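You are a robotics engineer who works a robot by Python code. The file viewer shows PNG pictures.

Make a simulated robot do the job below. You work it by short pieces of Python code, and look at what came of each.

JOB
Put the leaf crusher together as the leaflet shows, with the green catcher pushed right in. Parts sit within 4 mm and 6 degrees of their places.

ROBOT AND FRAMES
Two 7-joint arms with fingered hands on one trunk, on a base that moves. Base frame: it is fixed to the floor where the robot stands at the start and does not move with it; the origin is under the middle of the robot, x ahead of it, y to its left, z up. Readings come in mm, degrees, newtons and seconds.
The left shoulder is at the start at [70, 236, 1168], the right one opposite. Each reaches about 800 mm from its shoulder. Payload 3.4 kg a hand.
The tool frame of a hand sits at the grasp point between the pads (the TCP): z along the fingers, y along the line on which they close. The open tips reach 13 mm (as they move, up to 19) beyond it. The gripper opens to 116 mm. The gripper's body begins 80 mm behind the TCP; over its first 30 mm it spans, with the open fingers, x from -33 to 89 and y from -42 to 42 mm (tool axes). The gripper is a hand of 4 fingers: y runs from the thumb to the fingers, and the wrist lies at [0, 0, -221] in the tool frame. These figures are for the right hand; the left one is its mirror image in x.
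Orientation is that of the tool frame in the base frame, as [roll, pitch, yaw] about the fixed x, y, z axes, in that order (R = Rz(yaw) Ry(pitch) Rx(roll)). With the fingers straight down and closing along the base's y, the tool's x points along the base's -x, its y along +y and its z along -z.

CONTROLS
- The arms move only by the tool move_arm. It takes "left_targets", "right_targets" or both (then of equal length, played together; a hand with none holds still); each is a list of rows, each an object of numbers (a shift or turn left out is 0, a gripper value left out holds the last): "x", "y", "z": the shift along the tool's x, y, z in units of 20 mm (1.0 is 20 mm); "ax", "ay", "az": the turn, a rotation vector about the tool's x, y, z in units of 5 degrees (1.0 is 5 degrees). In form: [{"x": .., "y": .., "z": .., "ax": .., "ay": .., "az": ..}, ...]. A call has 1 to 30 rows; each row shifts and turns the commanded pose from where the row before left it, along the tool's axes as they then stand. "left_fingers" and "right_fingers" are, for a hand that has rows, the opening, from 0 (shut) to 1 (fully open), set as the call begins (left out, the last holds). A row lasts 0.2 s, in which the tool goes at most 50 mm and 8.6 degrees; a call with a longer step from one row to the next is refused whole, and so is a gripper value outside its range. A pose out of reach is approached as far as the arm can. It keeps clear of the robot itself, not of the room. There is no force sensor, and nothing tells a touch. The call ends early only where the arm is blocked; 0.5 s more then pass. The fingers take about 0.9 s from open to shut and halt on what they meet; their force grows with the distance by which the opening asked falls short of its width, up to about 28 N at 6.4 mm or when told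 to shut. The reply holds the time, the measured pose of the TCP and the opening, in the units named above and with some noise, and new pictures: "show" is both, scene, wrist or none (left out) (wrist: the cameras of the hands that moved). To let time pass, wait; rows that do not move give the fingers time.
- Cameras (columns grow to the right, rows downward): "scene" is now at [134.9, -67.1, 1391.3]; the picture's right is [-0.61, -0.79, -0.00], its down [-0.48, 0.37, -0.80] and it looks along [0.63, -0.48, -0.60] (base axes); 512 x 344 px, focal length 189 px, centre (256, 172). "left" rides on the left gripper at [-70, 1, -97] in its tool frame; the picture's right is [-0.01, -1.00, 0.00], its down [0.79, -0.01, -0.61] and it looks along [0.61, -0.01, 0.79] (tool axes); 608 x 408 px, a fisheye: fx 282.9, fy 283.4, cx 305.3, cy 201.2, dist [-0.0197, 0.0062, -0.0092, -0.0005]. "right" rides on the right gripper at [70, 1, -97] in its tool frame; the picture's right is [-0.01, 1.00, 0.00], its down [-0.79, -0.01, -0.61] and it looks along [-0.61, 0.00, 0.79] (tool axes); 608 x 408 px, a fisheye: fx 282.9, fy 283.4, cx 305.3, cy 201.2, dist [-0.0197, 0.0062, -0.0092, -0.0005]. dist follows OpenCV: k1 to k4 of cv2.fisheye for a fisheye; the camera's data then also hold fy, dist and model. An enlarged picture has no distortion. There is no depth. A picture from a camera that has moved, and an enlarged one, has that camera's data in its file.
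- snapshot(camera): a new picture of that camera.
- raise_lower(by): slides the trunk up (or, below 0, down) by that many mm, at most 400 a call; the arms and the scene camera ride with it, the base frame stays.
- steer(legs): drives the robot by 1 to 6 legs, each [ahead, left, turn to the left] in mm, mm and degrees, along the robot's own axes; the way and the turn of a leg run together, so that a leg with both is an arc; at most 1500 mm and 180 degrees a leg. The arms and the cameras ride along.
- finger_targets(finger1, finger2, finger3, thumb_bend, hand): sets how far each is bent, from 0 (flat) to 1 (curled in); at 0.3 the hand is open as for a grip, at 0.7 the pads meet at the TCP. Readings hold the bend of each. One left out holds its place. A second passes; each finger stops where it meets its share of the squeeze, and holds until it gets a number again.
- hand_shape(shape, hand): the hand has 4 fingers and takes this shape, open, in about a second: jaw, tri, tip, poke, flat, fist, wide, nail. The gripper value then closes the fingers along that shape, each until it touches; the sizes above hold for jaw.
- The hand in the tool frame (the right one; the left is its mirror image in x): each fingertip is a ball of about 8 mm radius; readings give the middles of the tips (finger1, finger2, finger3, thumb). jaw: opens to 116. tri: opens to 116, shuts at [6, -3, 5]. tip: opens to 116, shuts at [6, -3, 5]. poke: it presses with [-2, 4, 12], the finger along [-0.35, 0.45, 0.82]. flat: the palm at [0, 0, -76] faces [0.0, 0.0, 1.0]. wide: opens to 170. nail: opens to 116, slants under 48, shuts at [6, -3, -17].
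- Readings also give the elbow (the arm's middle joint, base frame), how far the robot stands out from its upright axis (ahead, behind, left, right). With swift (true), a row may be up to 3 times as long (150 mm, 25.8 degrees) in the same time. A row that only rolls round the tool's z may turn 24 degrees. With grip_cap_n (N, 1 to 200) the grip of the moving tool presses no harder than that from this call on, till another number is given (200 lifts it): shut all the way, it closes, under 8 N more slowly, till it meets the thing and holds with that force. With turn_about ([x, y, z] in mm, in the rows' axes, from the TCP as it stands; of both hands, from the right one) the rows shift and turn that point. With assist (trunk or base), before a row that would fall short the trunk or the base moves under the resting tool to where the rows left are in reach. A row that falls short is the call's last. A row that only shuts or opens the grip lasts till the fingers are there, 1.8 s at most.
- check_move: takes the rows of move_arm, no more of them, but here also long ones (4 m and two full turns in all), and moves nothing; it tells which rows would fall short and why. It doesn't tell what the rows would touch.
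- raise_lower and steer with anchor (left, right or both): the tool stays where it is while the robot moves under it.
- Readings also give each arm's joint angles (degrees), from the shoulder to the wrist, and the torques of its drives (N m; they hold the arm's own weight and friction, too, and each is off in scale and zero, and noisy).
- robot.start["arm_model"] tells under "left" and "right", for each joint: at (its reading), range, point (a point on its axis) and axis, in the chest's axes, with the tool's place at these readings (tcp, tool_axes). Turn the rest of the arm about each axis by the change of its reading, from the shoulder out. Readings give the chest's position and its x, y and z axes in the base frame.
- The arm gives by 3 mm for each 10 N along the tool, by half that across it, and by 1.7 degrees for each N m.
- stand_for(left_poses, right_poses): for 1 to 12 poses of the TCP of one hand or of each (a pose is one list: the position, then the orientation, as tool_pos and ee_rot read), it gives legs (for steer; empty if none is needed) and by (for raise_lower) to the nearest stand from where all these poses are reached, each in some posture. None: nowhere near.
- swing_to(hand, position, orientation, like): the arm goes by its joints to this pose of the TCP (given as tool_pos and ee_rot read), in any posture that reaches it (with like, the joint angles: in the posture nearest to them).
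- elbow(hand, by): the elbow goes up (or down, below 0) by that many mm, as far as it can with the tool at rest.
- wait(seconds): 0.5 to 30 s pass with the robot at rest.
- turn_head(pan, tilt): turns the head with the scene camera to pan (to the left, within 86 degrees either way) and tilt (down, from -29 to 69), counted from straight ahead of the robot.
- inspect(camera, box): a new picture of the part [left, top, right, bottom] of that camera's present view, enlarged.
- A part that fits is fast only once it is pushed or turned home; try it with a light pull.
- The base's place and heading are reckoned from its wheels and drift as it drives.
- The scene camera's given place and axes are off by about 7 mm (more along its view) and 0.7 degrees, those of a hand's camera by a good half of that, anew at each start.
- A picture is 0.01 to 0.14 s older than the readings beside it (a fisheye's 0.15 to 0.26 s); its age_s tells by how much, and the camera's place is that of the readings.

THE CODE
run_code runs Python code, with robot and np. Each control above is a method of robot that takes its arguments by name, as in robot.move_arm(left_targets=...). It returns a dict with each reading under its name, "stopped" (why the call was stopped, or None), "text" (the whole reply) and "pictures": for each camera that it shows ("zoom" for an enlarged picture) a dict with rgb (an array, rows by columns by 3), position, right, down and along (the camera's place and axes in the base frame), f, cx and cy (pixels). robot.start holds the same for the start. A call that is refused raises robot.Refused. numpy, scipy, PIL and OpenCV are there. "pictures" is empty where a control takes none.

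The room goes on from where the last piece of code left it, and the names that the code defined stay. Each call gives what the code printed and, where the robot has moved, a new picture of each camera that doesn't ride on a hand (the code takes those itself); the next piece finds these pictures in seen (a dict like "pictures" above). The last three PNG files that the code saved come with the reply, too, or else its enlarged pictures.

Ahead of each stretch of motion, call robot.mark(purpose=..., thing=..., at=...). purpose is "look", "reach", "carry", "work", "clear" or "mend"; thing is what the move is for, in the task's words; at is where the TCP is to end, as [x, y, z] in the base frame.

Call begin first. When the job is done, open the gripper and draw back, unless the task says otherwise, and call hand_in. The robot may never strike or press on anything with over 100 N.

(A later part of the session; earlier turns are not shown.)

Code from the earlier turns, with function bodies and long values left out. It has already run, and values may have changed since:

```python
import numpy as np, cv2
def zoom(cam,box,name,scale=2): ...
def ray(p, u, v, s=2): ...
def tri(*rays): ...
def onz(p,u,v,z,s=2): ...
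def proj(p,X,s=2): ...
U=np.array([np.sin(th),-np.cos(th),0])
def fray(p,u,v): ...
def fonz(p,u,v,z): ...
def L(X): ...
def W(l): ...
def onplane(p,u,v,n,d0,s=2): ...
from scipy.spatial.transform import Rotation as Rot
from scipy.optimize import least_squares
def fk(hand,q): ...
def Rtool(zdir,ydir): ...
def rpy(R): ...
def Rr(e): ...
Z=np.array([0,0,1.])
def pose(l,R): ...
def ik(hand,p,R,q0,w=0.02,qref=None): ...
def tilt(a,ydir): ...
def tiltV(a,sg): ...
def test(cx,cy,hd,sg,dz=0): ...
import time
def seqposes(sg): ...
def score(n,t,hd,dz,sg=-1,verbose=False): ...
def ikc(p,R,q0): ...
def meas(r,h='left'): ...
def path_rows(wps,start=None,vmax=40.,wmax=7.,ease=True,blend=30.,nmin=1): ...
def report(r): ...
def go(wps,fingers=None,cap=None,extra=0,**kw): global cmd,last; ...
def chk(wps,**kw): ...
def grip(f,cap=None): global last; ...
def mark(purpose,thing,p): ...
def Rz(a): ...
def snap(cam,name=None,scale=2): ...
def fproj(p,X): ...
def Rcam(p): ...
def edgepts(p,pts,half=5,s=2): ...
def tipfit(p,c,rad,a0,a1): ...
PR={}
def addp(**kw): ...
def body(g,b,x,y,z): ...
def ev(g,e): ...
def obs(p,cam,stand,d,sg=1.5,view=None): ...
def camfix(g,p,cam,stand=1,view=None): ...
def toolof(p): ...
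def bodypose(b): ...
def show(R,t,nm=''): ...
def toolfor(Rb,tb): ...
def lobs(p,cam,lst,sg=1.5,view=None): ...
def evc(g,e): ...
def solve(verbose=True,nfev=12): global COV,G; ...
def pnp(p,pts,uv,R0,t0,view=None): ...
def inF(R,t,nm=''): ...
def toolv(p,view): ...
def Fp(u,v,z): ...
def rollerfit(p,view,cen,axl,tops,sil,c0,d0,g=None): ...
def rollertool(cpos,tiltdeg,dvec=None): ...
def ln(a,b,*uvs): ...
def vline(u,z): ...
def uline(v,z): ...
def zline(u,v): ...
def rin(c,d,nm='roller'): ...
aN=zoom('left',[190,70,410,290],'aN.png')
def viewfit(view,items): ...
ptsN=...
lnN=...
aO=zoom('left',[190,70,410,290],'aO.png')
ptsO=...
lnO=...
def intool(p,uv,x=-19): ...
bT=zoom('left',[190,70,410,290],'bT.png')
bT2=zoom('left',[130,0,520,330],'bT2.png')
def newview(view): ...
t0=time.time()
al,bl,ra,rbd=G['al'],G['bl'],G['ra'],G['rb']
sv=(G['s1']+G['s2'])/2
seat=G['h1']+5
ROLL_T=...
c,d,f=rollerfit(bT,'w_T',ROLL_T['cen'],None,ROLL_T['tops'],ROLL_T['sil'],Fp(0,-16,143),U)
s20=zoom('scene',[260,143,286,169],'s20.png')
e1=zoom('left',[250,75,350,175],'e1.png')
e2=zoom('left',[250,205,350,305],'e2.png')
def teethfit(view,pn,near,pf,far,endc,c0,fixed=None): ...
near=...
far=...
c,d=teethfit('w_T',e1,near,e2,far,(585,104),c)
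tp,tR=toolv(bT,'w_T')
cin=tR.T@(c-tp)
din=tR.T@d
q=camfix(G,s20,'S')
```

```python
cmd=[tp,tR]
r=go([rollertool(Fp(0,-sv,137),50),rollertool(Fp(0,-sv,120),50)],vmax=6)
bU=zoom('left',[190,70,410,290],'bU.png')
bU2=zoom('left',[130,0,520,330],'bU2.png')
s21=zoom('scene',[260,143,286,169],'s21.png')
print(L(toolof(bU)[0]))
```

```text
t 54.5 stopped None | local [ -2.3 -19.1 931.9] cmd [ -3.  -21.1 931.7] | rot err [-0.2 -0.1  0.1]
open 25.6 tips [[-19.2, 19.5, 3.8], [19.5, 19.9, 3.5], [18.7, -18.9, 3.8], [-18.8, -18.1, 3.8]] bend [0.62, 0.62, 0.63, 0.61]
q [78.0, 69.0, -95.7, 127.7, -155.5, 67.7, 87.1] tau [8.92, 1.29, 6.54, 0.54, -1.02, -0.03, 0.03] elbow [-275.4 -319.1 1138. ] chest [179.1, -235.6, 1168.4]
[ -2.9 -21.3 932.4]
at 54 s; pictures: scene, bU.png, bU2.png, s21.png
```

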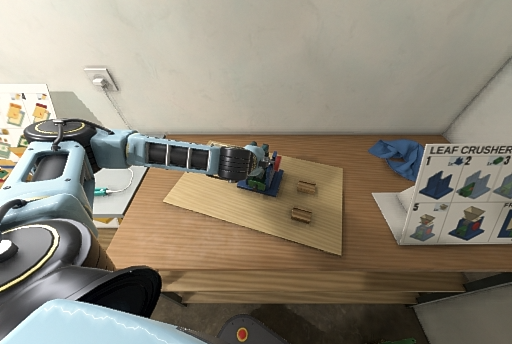

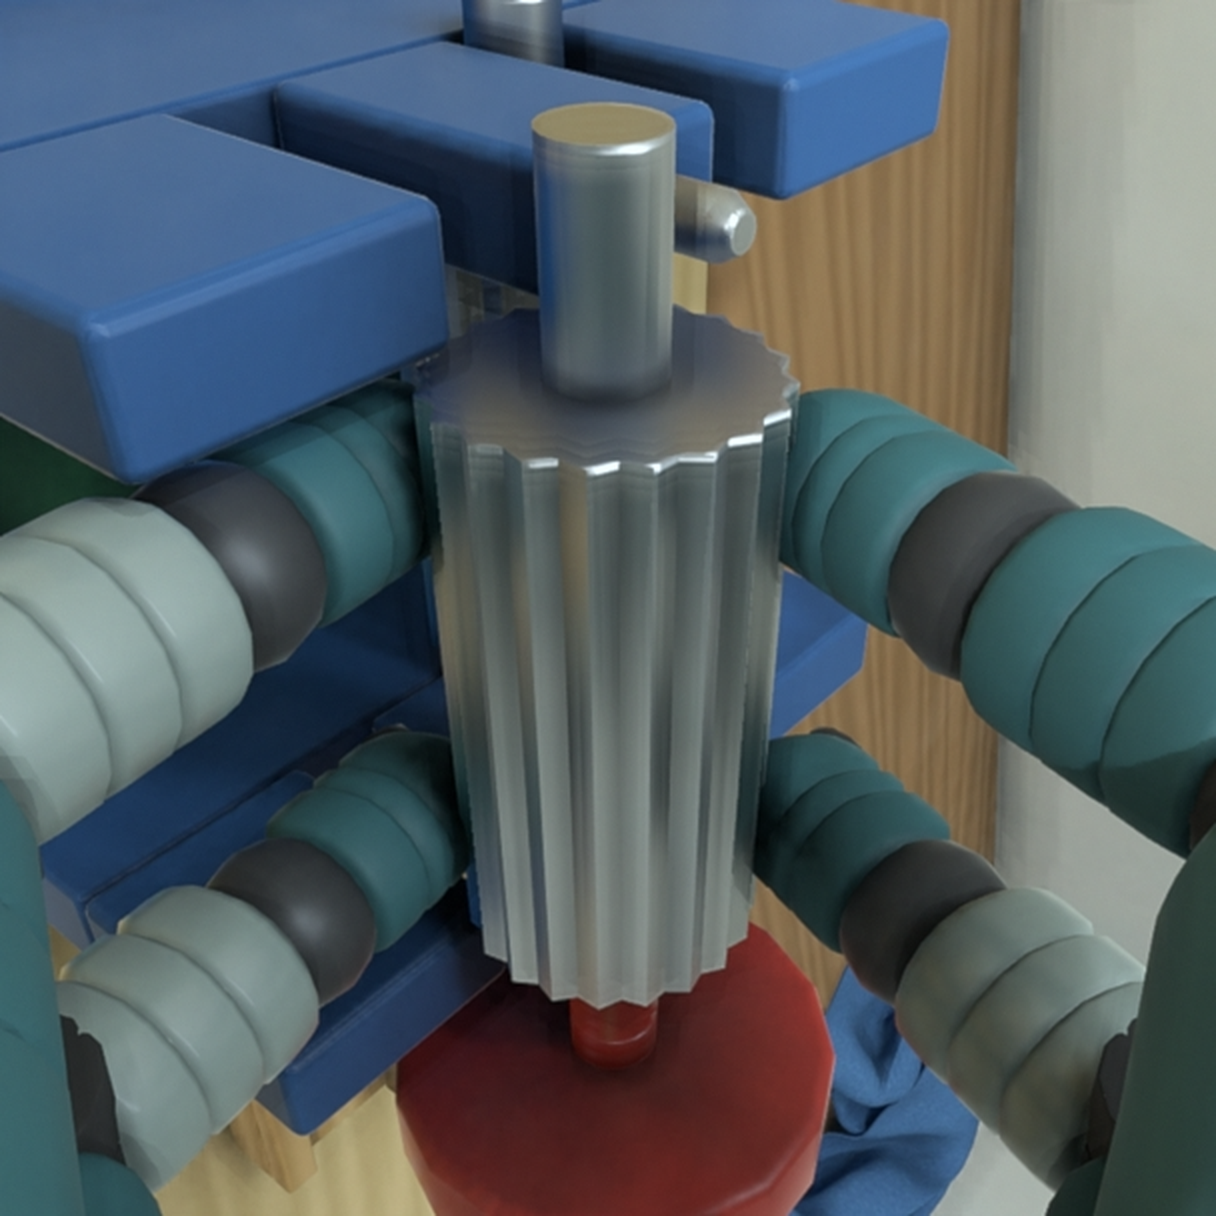

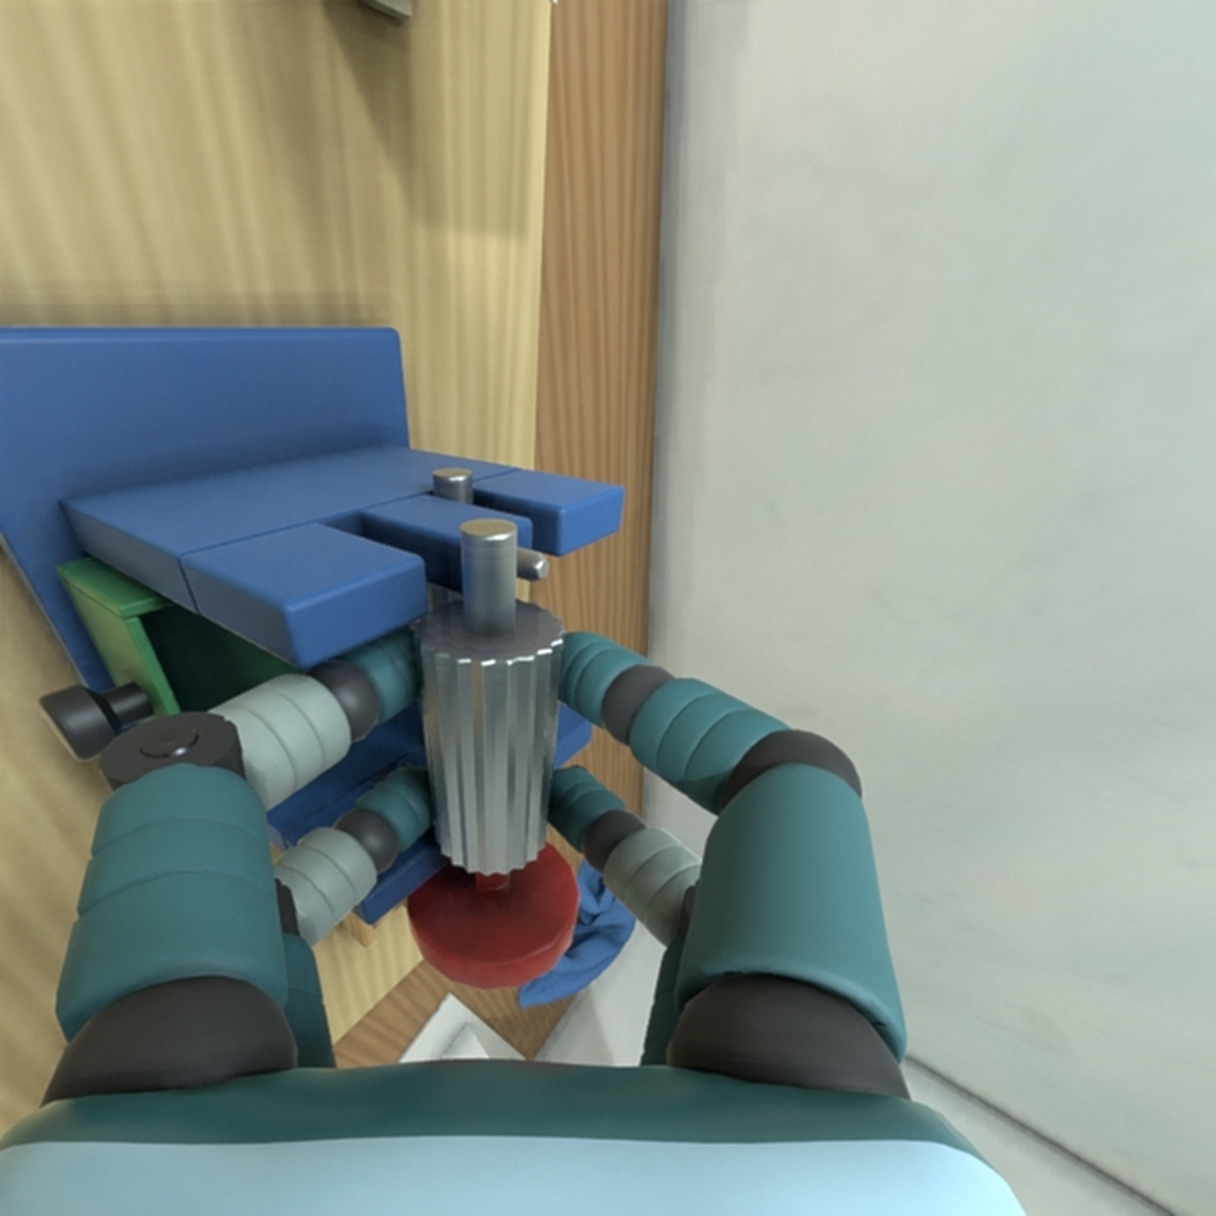

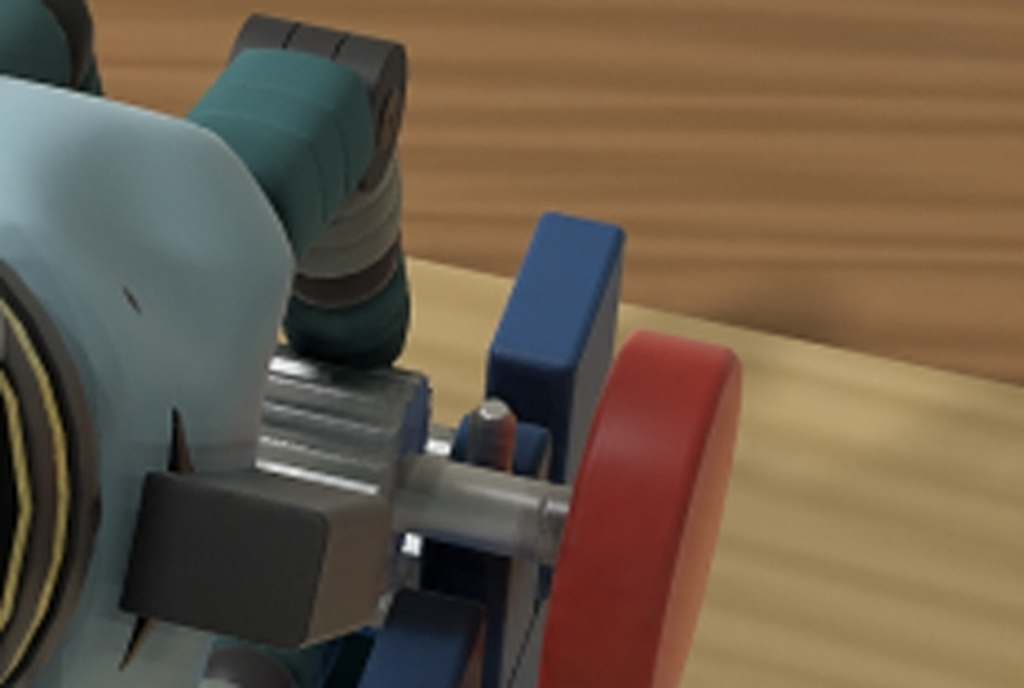

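```python
ptsU={'F:-wo+.4,-wc+.4,h2-.4':(93,326),'F:-wi-.4,-wc+.4,h2-.4':(129,482),'F:-wo+.4,-s2-.4,h2-.4':(433,201),'F:-wi-.4,-s2-.4,h2-.4':(447,346),'F:-wo+.3,-s2-.3,h1':(160,112),'F:-wo+.3,-s1+.3,h1':(275,85),'F:-wo+.4,s1-.4,h2-.4':(708,104),'F:-wo+.4,s2+.4,h2-.4':(786,77),'F:-wi-.4,s2+.4,h2-.4':(783,198),'F:-wo+.4,wc-.4,h2-.4':(946,21),'F:-wi-.4,wc-.4,h2-.4':(934,132),'F:-(wi+wo)/2,0,hp':(741,231),'F:wo-.4,-wc+.4,h2-.4':(302,1135),'F:wo-.4,wc-.4,h2-.4':(863,667),'F:wi+.3,-wc+.3,h1':(84,902)}
lnU=ln(*vline('wo-.2','h2-.2'),(380,1074),(480,992),(800,721))+ln(*vline('-wi-.2','h2-.2'),(200,458),(400,370),(850,172))+ln(*zline('-wo+.2','-s2-.2'),(200,124),(400,188))
ptsU2={'F:-wo+.3,-wc+.3,h1':(181,554),'F:-wo+.3,-wc+.3,pt':(60,501),'F:-pa+.4,pb-.4,pt-.4':(397,329)}
viewfit('w_U',[(bU,ptsU,lnU),(bU2,ptsU2,[])])
tp,tR=toolv(bU,'w_U');c=tp+tR@cin;d=tR@din;rin(c,d);print(L(tp),L(cmd[0]))
q=camfix(G,s21,'S');print([proj(q,X) for X in (c+d*bl,c+d*48,evc(G,'F:(wi+wo)/2,0,hp'),evc(G,'F:wo,-s2,h2'))])
cmd_old=list(cmd);cmd=[tp,tR]
e,pts=chk([rollertool(Fp(0,-sv,117),50),rollertool(Fp(0,-sv,seat-1),50)],vmax=5.5)
```

```text
view [0.66, -0.62, 0.5, 0.11, -0.14, 0.05] res [-2.4  0.2  0.4  0.   1.2  1.4  0.5 -1.8 -0.2  0.9 -1.6 -0.   0.9  1.6
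  2.   0.9 -0.6 -0.9  0.9  1.1 -0.4 -1.1  1.2  0.1  1.2 -0.2 -1.3 -0.
  0.1 -0.4 -0.2  0.7  0.3  1.   1.1  1.2 -0.4 -0.3 -0.1  1.8 -0.8 -0.4
  1.5  0.7  0.4 -0.4  0.3  0.6 -0.7  0.2]
roller in frame [-0.12, -15.58, 121.0] yaw 0.11 pitch -0.13 | slot v 16.4 seat z 81.55
[ -3.1 -20.3 932.7] [ -3.  -21.1 931.7]
[array([397.2, 485.7]), array([540.5, 517.3]), array([487.8, 408. ]), array([482.1, 600. ])]
10 rows every row is in reach
left fingertips at the last pose, as now bent (base frame): [[725.0, -452.0, 872.0], [701.0, -481.0, 873.0], [721.0, -496.0, 903.0], [744.0, -468.0, 901.0]]
at 54 s; pictures: scene
```

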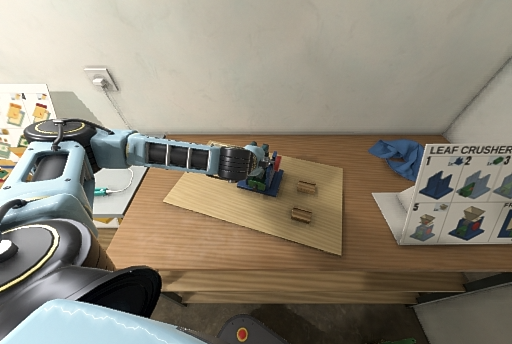

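```python
r=go([rollertool(Fp(0,-sv,118),50),rollertool(Fp(0,-sv,seat+0.3),50)],vmax=5.5,extra=1)
bV=zoom('left',[190,70,410,290],'bV.png')
bV2=zoom('left',[130,0,520,330],'bV2.png')
s22=zoom('scene',[256,146,290,184],'s22.png')
print(L(toolof(bV)[0]))
```

```text
t 56.7 stopped None | local [ -2.1 -20.6 894.6] cmd [ -3.  -21.1 893.6] | rot err [-0.2 -0.1  0.1]
open 25.5 tips [[-19.2, 19.5, 3.8], [19.5, 19.9, 3.5], [18.7, -18.9, 3.8], [-18.6, -19.0, 3.9]] bend [0.62, 0.62, 0.63, 0.61]
q [72.8, 67.1, -97.4, 124.6, -162.5, 65.2, 91.1] tau [7.68, 1.93, 5.21, 0.65, -0.49, 0.02, 0.05] elbow [-273.  -313.5 1126.8] chest [177.5, -237.1, 1168.4]
[ -2.9 -21.8 893.8]
at 57 s; pictures: scene, bV.png, bV2.png, s22.png
```

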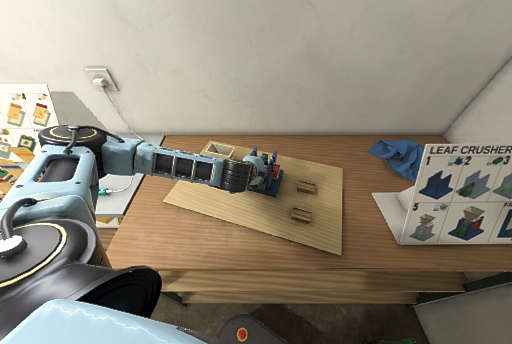

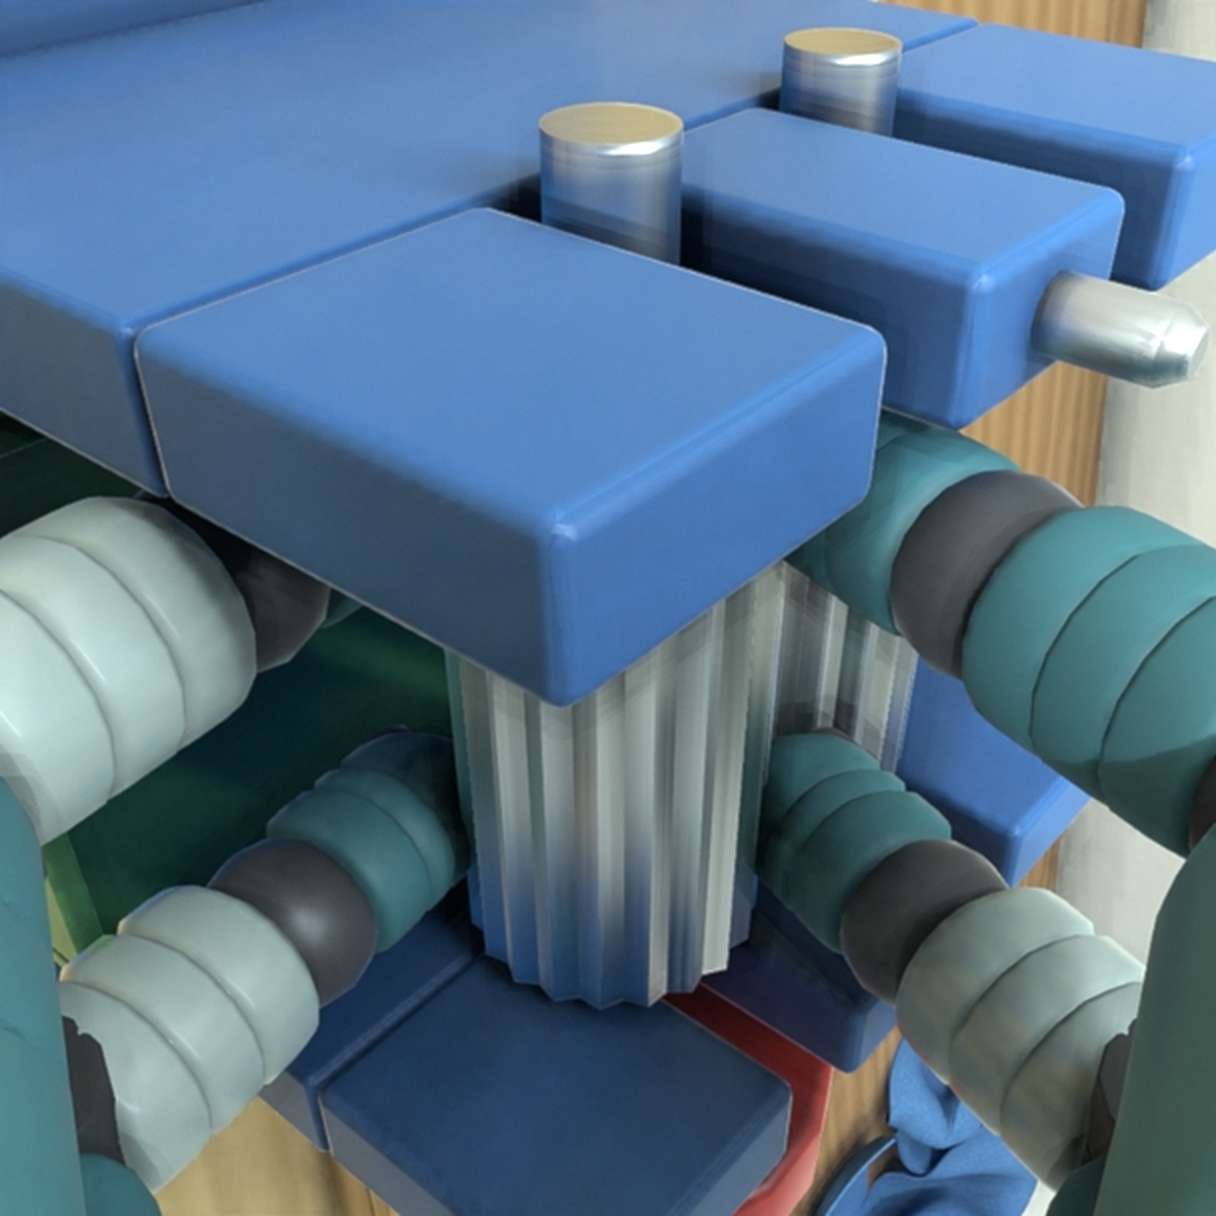

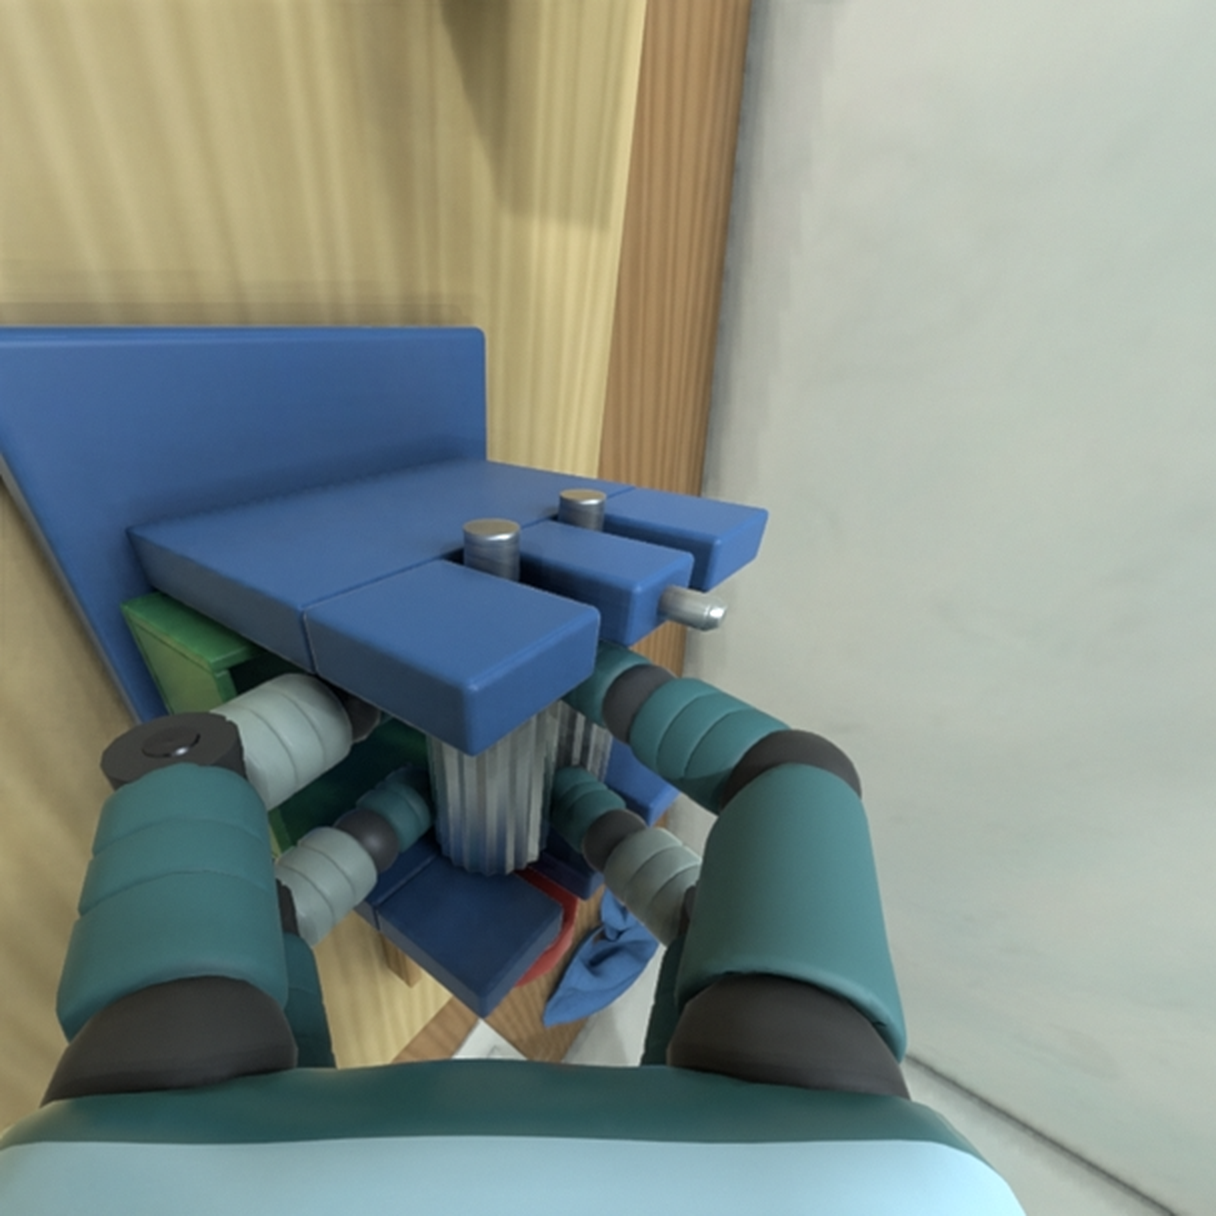

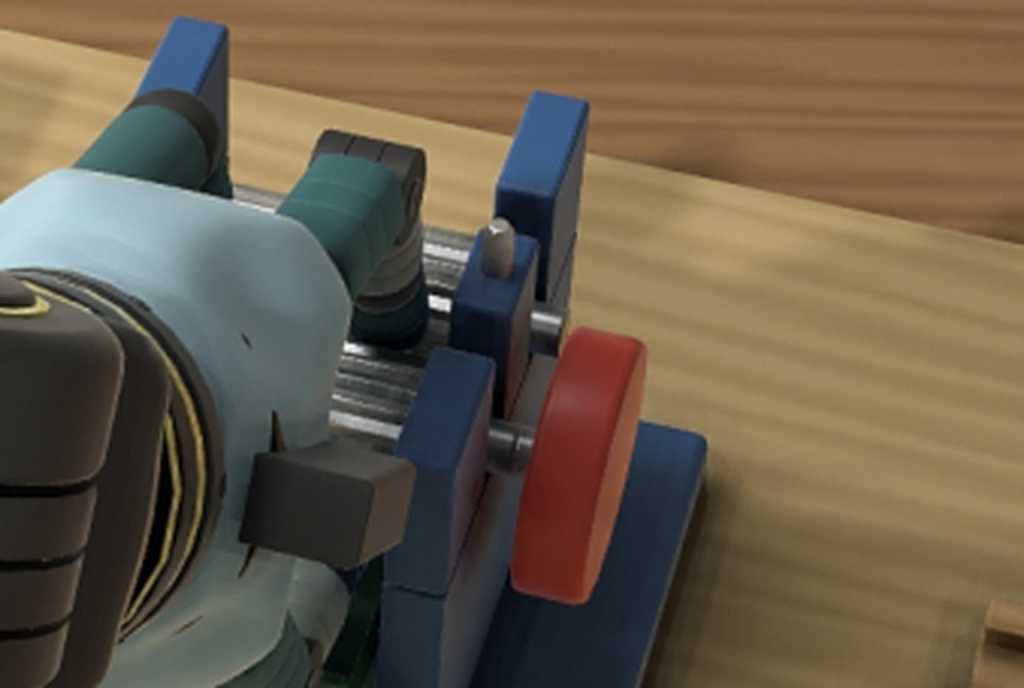

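```python
ptsV={'F:-wo+.4,-wc+.4,h2-.4':(556,524),'F:-wi-.4,-wc+.4,h2-.4':(562,706),'F:-wo+.4,-s2-.4,h2-.4':(880,333),'F:-wi-.4,-s2-.4,h2-.4':(868,496),'F:-wo+.3,-wc+.3,h1':(131,333),'F:-wi-.3,-wc+.3,h1':(164,497),'F:-wo+.4,-s1+.4,h2-.4':(978,276),'F:-wi-.4,-s1+.4,h2-.4':(958,428),'F:-wo+.4,s1-.4,h2-.4':(1119,194),'F:-wo+.4,s2+.4,h2-.4':(1185,156),'F:-wi-.4,s2+.4,h2-.4':(1156,289),'F:-wo+.3,wc-.3,h1':(979,23),'F:wi+.3,-wc+.3,h1':(318,1093),'F:wo-.3,-wc+.3,h1':(328,1152),'F:wi+.4,-s2-.4,h2-.4':(788,1085),'F:wo-.4,-s1+.4,h2-.4':(852,1072)}
viewfit('w_V',[(bV,ptsV,[]),(bV2,{'F:-wo+.3,-wc+.3,pt':(127,528),'F:-pa+.4,pb-.4,pt-.4':(483,330),'F:wo-.4,-wc+.4,h2-.4':(484,1016)},[])])
tp,tR=toolv(bV,'w_V');c=tp+tR@cin;d=tR@din;rin(c,d)
q=camfix(G,bV,'Lf',1,'w_V');RF,tF=bodypose('F')
for nm,uv,v in (('B end',(611,122),-sv),('A end',(843,41),sv)): print(nm,RF.T@(onplane(q,*uv,RF[:,1],tF@RF[:,1]+v)-tF))
def handpts(op):
    t=op/2+8;k=(op-24)/92
    pl=[(t,5,8),(29+k*36,-12-k*2,9),(43.5+k*16,-40,11),(29,-76,12)]
    out=[]
    for a,b in zip(pl[:-1],pl[1:]):
        for s in np.linspace(0,1,5):
            y,z,r_=np.array(a)*(1-s)+np.array(b)*s
            for sx in (-19,19):
                for sy in (-1,1): out.append((sx,sy*y,z,r_))
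    out+=[(-72,0,-99,22),(-50,0,-105,12),(0,0,-105,45),(45,0,-110,18)]
    return np.array(out)
def boxes():
    g=G;B=[('wallL',(-g['wo'],-g['wc'],0),(-g['wi'],g['wc'],g['h2'])),('wallR',(g['wi'],-g['wc'],0),(g['wo'],g['wc'],g['h2'])),('pinL',(-40,-3,0),(-34,3,g['hp'])),('pinR',(34,-3,0),(40,3,g['hp'])),('wheel',(53,-44,54),(70,11,109)),('catcher',(-29,-59,0),(29,-55,53.5))]
    return B
def clearance(wps,op,extra=None,**kw):
    rows,end,pts=path_rows(wps,**kw);p,R=cmd[0].copy(),cmd[1].copy();RF,tF=bodypose('F');out=[]
    hp_=handpts(op)
    if extra is not None: hp_=np.vstack([hp_,extra])
    for rw in rows:
        dd=R@np.array([rw['x'],rw['y'],rw['z']])*20;rv=np.radians(5*np.array([rw['ax'],rw['ay'],rw['az']]));best=(1e9,'')
        for s in (.33,.66,1):
            X=((p+dd*s)+hp_[:,:3]@(R@Rot.from_rotvec(rv*s).as_matrix()).T-tF)@RF
            for nm,lo,hi in boxes():
                ds=np.linalg.norm(X-np.clip(X,lo,hi),axis=1)-hp_[:,3]
                if ds.min()<best[0]: best=(round(float(ds.min()),1),nm)
        p=p+dd;R=R@Rot.from_rotvec(rv).as_matrix();out.append((L(p).round(0).tolist(),best))
    for o in out: print(o)
RH=Rz(G['Ha'])@tiltV(0,-1)
preH=evc(G,'H:0,0,hh+42')
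pz=cmd[1][:,2]
out1=(cmd[0]-pz*60,cmd[1])
wps2=[(W([-70,-68,965]),Rz(G['Ha'])@tiltV(32,-1)),(W([-170,15,945]),Rz(G['Ha'])@tiltV(8,-1)),(preH,RH)]
clearance([out1]+wps2,36,vmax=30)
e,pts=chk([out1]+wps2,vmax=30)
```

```text
view [0.32, -0.84, 0.99, 0.05, -0.24, 0.09] res [-0.5  2.   0.3 -0.3  1.2  0.9 -2.5 -1.7 -1.5  0.2  2.1 -1.   2.2 -0.1
 -0.4 -1.   0.2  0.5  0.2  0.1 -1.8 -0.6  0.7  0.1 -1.2 -2.6  2.   0.7
  1.   0.3 -1.5  0.2 -1.2  0.6  1.1  0.7 -0.1  1.3  0.2 -0.6  0.7  0.2
 -1.2  0.4]
roller in frame [0.27, -16.03, 83.09] yaw 0.17 pitch -0.26 | slot v 16.4 seat z 81.55
B end [-48.3 -16.4  84.2]
A end [-47.5  16.4  81.9]
([-3.0, -35.0, 903.0], (1.8, 'wallL'))
([-4.0, -58.0, 920.0], (3.0, 'wallL'))
([-6.0, -67.0, 936.0], (12.8, 'wallL'))
([-27.0, -68.0, 952.0], (17.9, 'wallL'))
([-58.0, -68.0, 964.0], (26.5, 'wallL'))
([-83.0, -66.0, 965.0], (31.3, 'wallL'))
([-108.0, -51.0, 962.0], (38.4, 'wallL'))
([-132.0, -30.0, 958.0], (51.2, 'wallL'))
([-154.0, -5.0, 952.0], (70.6, 'wallL'))
([-171.0, 16.0, 945.0], (88.6, 'wallL'))
([-184.0, 34.0, 929.0], (102.8, 'wallL'))
([-191.0, 47.0, 913.0], (112.9, 'wallL'))
([-194.0, 53.0, 905.0], (117.7, 'wallL'))
13 rows every row is in reach
left fingertips at the last pose, as now bent (base frame): [[893.0, -342.0, 899.0], [870.0, -372.0, 899.0], [901.0, -396.0, 899.0], [924.0, -366.0, 899.0]]
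at 57 s; pictures: scene
```

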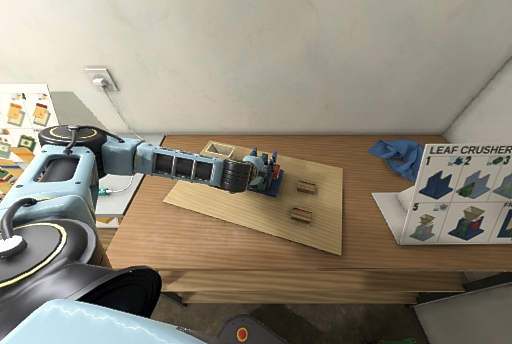

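```python
mark("clear","roller with the red wheel",out1[0])
r=grip(0.31)
bW=zoom('left',[190,70,410,290],'bW.png')
r=go([out1],vmax=20)
bX=zoom('left',[150,0,450,300],'bX.png')
s23=zoom('scene',[235,140,295,200],'s23.png')
```

```text
t 58.2 stopped None | local [ -2.7 -21.5 892.1] cmd [ -3.  -21.1 893.6] | rot err [-0.2 -0.2  0.2]
open 35.2 tips [[-19.8, 23.4, 4.2], [18.2, 23.4, 4.0], [18.9, -23.2, 4.6], [-17.6, -25.9, 4.4]] bend [0.59, 0.59, 0.59, 0.57]
q [72.6, 67.1, -97.5, 124.4, -162.7, 65.0, 91.3] tau [8.24, 2.76, 5.43, 0.82, -0.45, -0.03, -0.03] elbow [-273.8 -314.2 1125. ] chest [177.6, -237.2, 1168.4]
t 60.0 stopped None | local [ -4.  -66.1 931.6] cmd [ -4.8 -67.1 932.1] | rot err [-0.2 -0.1  0.1]
open 34.6 tips [[-19.8, 26.0, 5.4], [19.6, 25.6, 4.8], [19.0, -26.0, 4.1], [-18.6, -25.8, 4.6]] bend [0.58, 0.57, 0.58, 0.58]
q [74.4, 73.5, -95.0, 137.4, -159.7, 72.1, 90.3] tau [7.64, 2.27, 5.68, 1.39, -0.61, 0.1, -0.07] elbow [-291.8 -335.7 1134.9] chest [177.8, -237.2, 1168.4]
at 60 s; pictures: scene, bW.png, bX.png, s23.png
```

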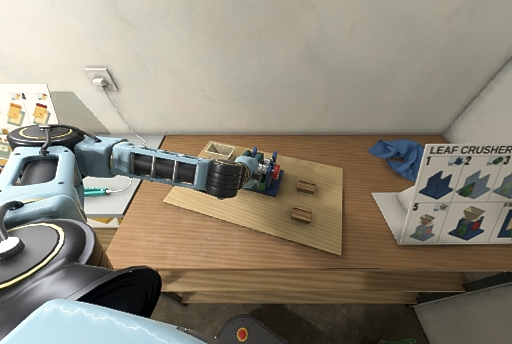

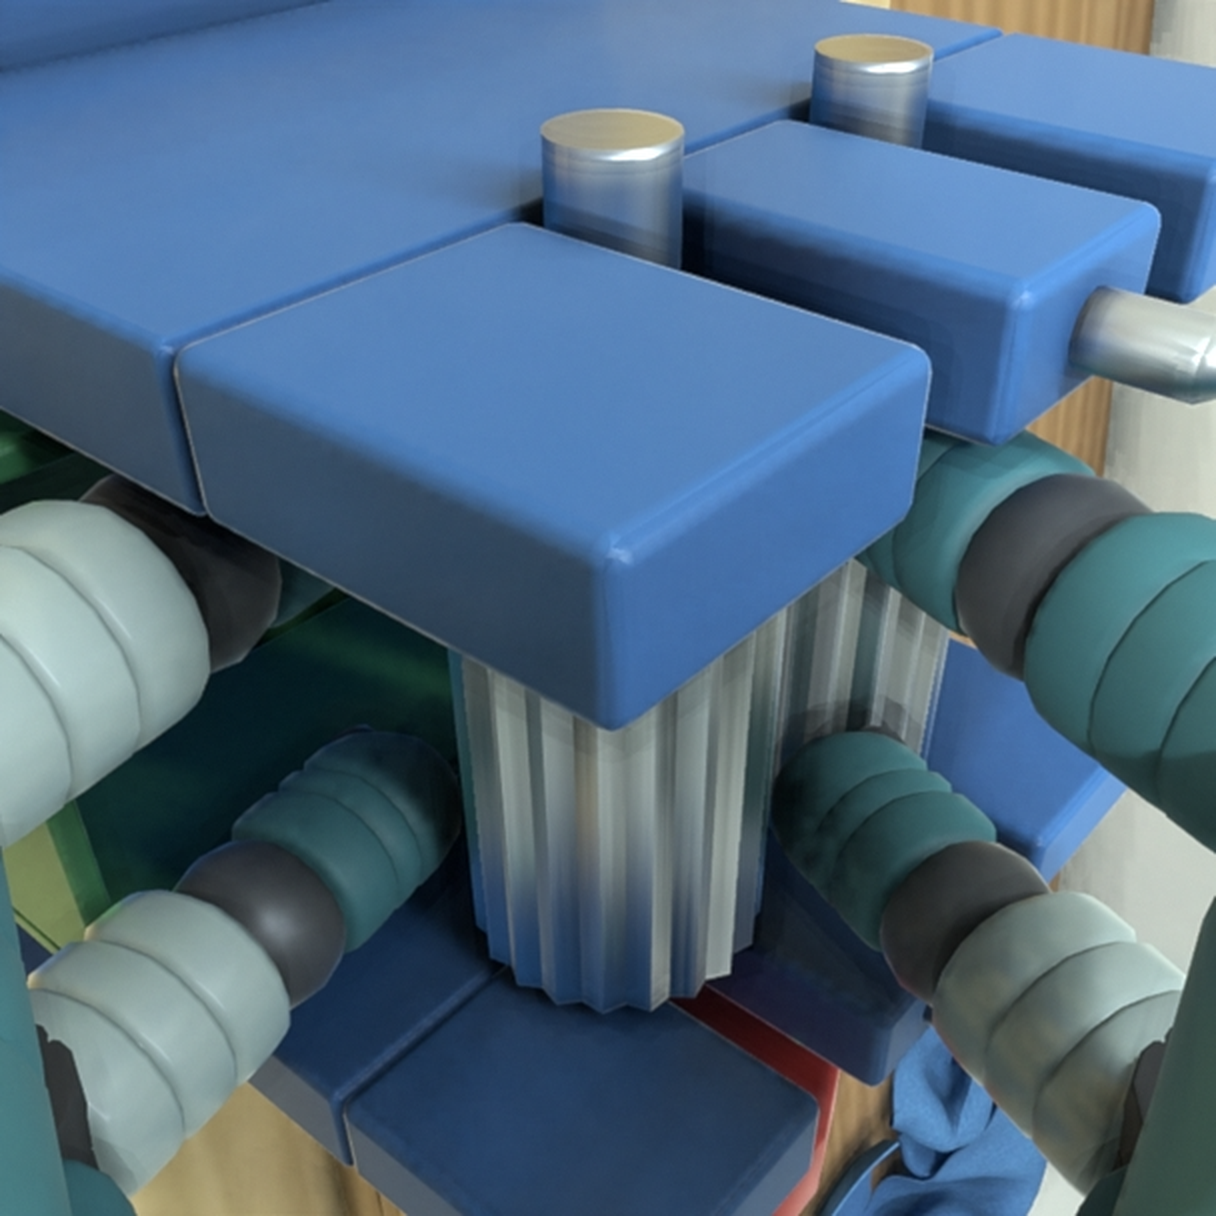

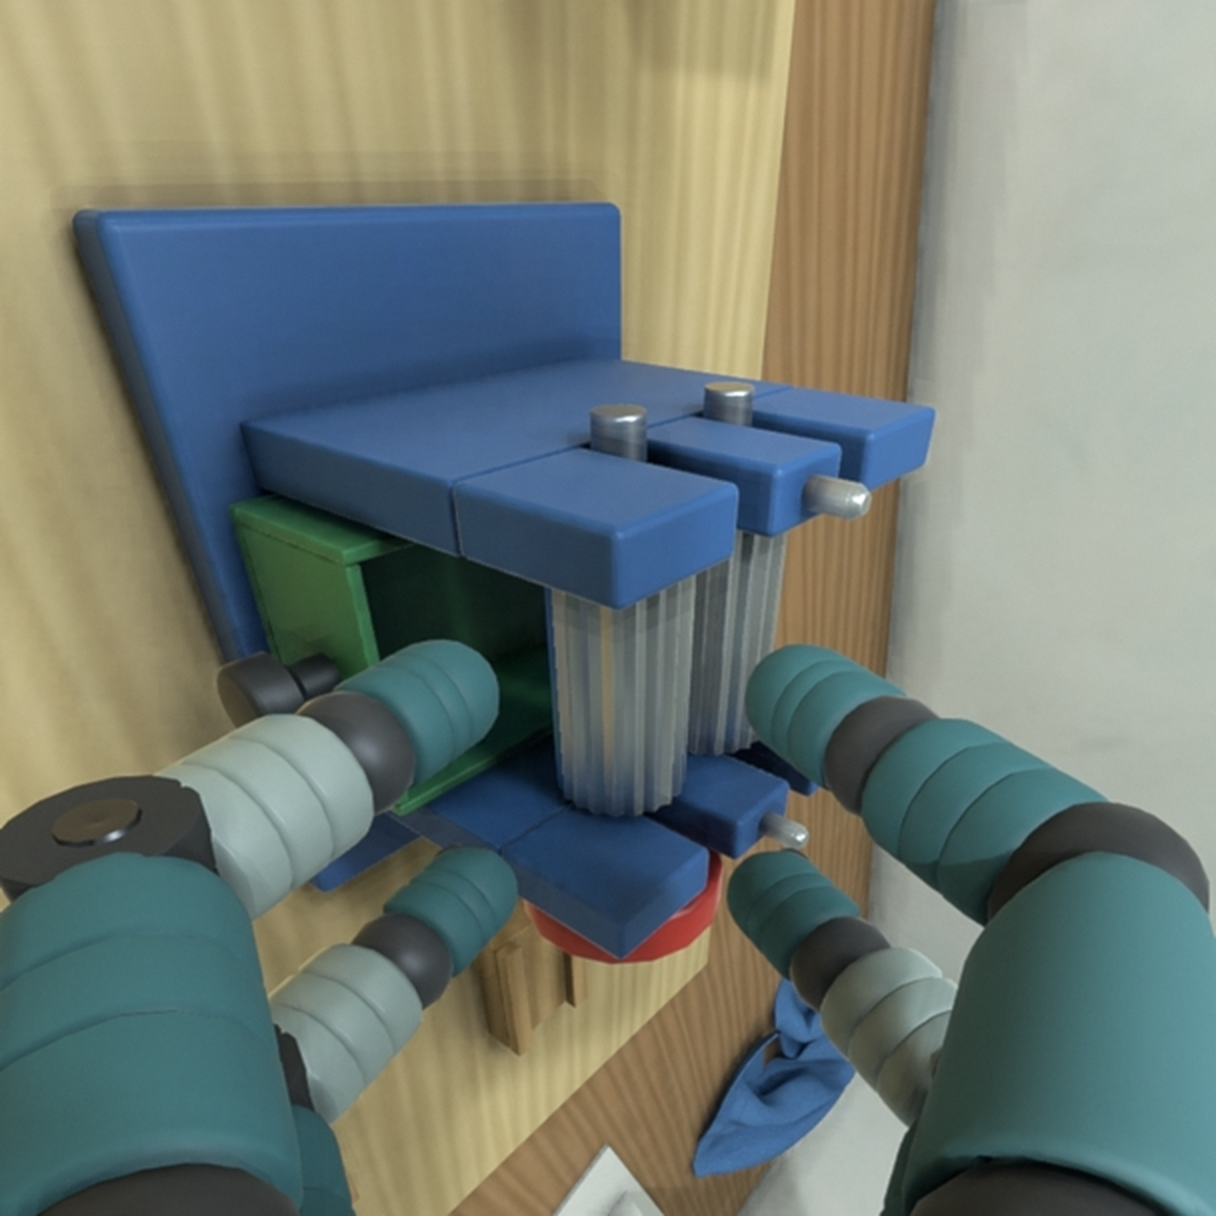

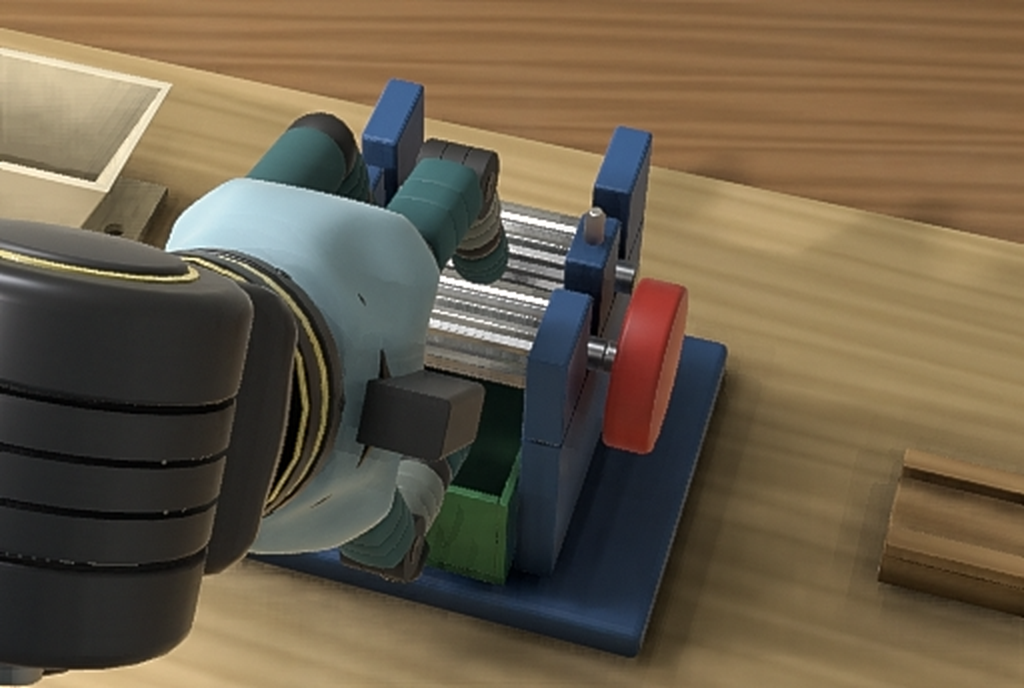

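```python
viewfit('w_X',[(bX,{'F:-wo+.4,-wc+.4,h2-.4':(617,535),'F:-wi-.4,-wc+.4,h2-.4':(618,609),'F:-wo+.4,-s2-.4,h2-.4':(736,485),'F:-wi-.4,-s2-.4,h2-.4':(734,555),'F:-wo+.3,-wc+.3,h1':(453,484),'F:-wi-.3,-wc+.3,h1':(459,556),'F:-wo+.4,wc-.4,h2-.4':(934,409),'F:-wi-.4,wc-.4,h2-.4':(924,464),'F:-wo+.3,-wc+.3,pt':(242,423),'F:-pa+.4,pb-.4,pt-.4':(619,204),'F:wo-.4,-wc+.4,h2-.4':(621,959),'F:-(wi+wo)/2,0,hp':(863,503),'F:(wi+wo)/2,0,hp':(803,836)},[])])
q=camfix(G,bX,'Lf',1,'w_X');RF,tF=bodypose('F')
for nm,uv,v in (('B end',(618,413),-sv),('A end',(729,388),sv)): print(nm,RF.T@(onplane(q,*uv,RF[:,1],tF@RF[:,1]+v)-tF))
print('catcher front-left top',RF.T@(onz(q,347,563,tF[2]+G['pt']+G['ch'])-tF))
RH=Rz(G['Ha'])@tiltV(0,-1)
gH=evc(G,'H:-15,0,hh-16+5');preH=gH+Z*52
wps2=[(W([-45,-76,965]),Rz(G['Ha'])@tiltV(38,-1)),(W([-180,15,945]),Rz(G['Ha'])@tiltV(8,-1)),(preH,RH)]
clearance(wps2,78,vmax=32)
```

```text
view [1.15, -1.13, -1.04, -0.06, -0.14, -0.14] res [-0.1 -0.4 -0.2 -0.1  0.2  0.9 -1.5 -0.2 -0.4  0.6  1.3 -0.8  0.  -0.1
 -0.9 -0.5 -0.8 -0.2  1.4  0.7  0.1 -1.4  0.8  0.3  0.5  1.4  0.8 -0.8
 -0.7 -0.3 -0.7 -0.7]
B end [-47.8 -16.4  80.8]
A end [-47.4  16.4  81.7]
catcher front-left top [-26.7 -58.8  53.3]
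([-14.0, -71.0, 943.0], (32.0, 'wallL'))
([-33.0, -75.0, 961.0], (38.1, 'wallL'))
([-56.0, -75.0, 965.0], (46.2, 'wallL'))
([-82.0, -65.0, 963.0], (44.0, 'wallL'))
([-110.0, -47.0, 961.0], (44.2, 'wallL'))
([-137.0, -26.0, 956.0], (54.2, 'wallL'))
([-161.0, -4.0, 951.0], (74.2, 'wallL'))
([-181.0, 16.0, 945.0], (96.1, 'wallL'))
([-197.0, 34.0, 928.0], (113.6, 'wallL'))
([-206.0, 47.0, 912.0], (125.9, 'wallL'))
([-209.0, 52.0, 904.0], (132.2, 'wallL'))
at 60 s; pictures: none, as the robot has not moved
```

```python
mark("reach","hopper",gH)
r=go(wps2,vmax=32,fingers=0.68)
hY=zoom('left',[150,20,450,320],'hY.png')
s24=zoom('scene',[195,125,295,205],'s24.png')
print(L(toolof(hY)[0]))
q=camfix(G,hY,'Lf')
for e in ('H:-hw,-hd,hh','H:-hw,hd,hh','H:hw,hd,hh','H:hw,-hd,hh','H:-hho,0,hpt','H:-hpw,-hpd,hpt','H:-hpw,hpd,hpt'): print(e,proj(q,evc(G,e)))
```

```text
t 62.7 stopped None | local [-207.6   54.6  900.2] cmd [-209.2   52.3  904.3] | rot err [-0.3  0.5 -0.5]
open 79.2 tips [[-19.6, 47.1, 5.1], [18.5, 46.8, 5.0], [19.4, -46.8, 5.4], [-17.8, -47.5, 4.4]] bend [0.43, 0.43, 0.43, 0.42]
q [83.4, 51.4, -86.0, 47.3, -92.0, 85.9, 8.0] tau [12.34, 1.27, 4.25, 0.06, -0.11, -0.06, 0.05] elbow [-217.9 -257.9 1151. ] chest [177.5, -236.6, 1170.6]
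[-208.5   55.   902.4]
H:-hw,-hd,hh [415.5 374.5]
H:-hw,hd,hh [800.1 376.7]
H:hw,hd,hh [743.4 868.9]
H:hw,-hd,hh [487.4 867.4]
H:-hho,0,hpt [616.3 395.8]
H:-hpw,-hpd,hpt [479.5 344.1]
H:-hpw,hpd,hpt [752.1 345.6]
at 63 s; pictures: scene, hY.png, s24.png
```

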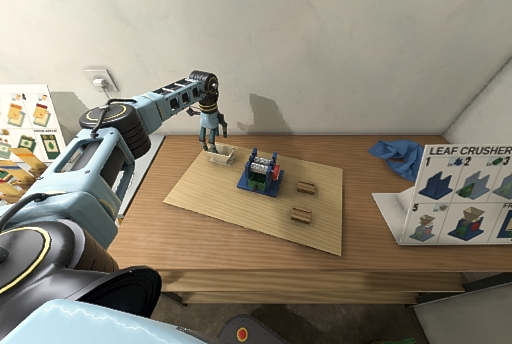

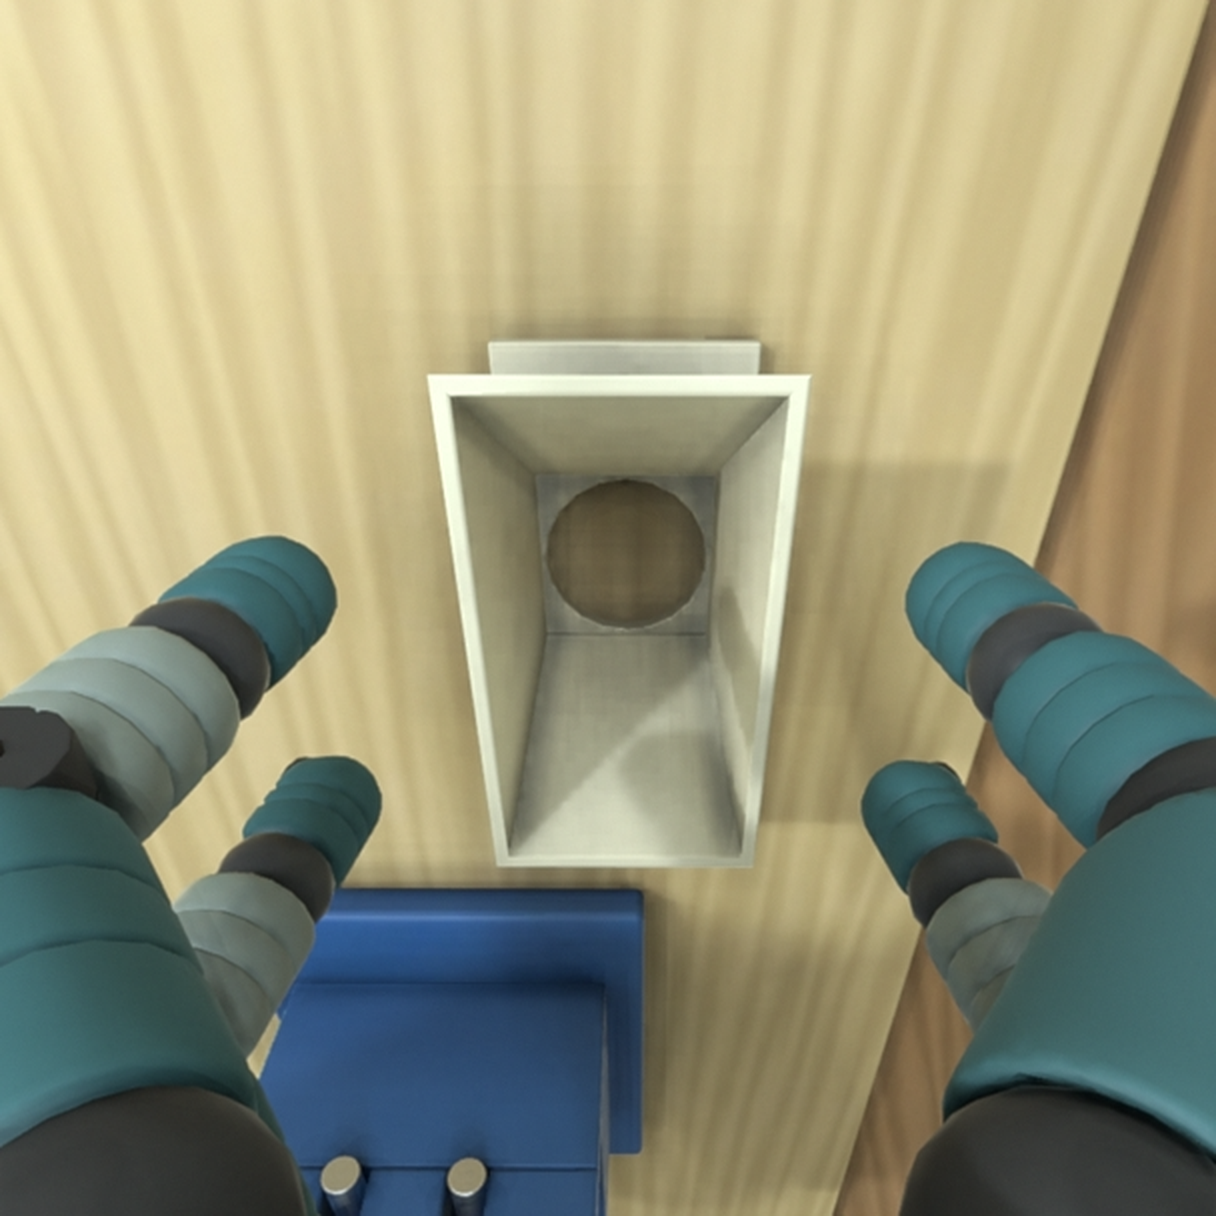

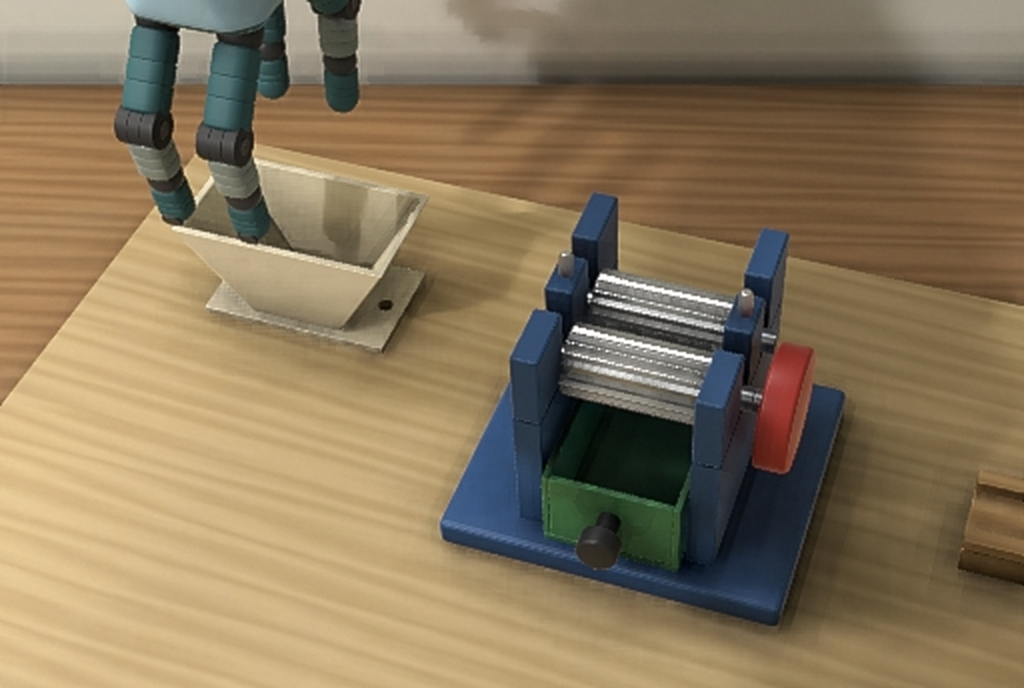

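```python
hY2=zoom('left',[220,70,390,240],'hY2.png')
print({k:hY2[k] for k in ('f','cx','cy')})
```

```text
{'f': 900.6, 'cx': 304.9, 'cy': 474.1}
at 63 s; pictures: hY2.png
```

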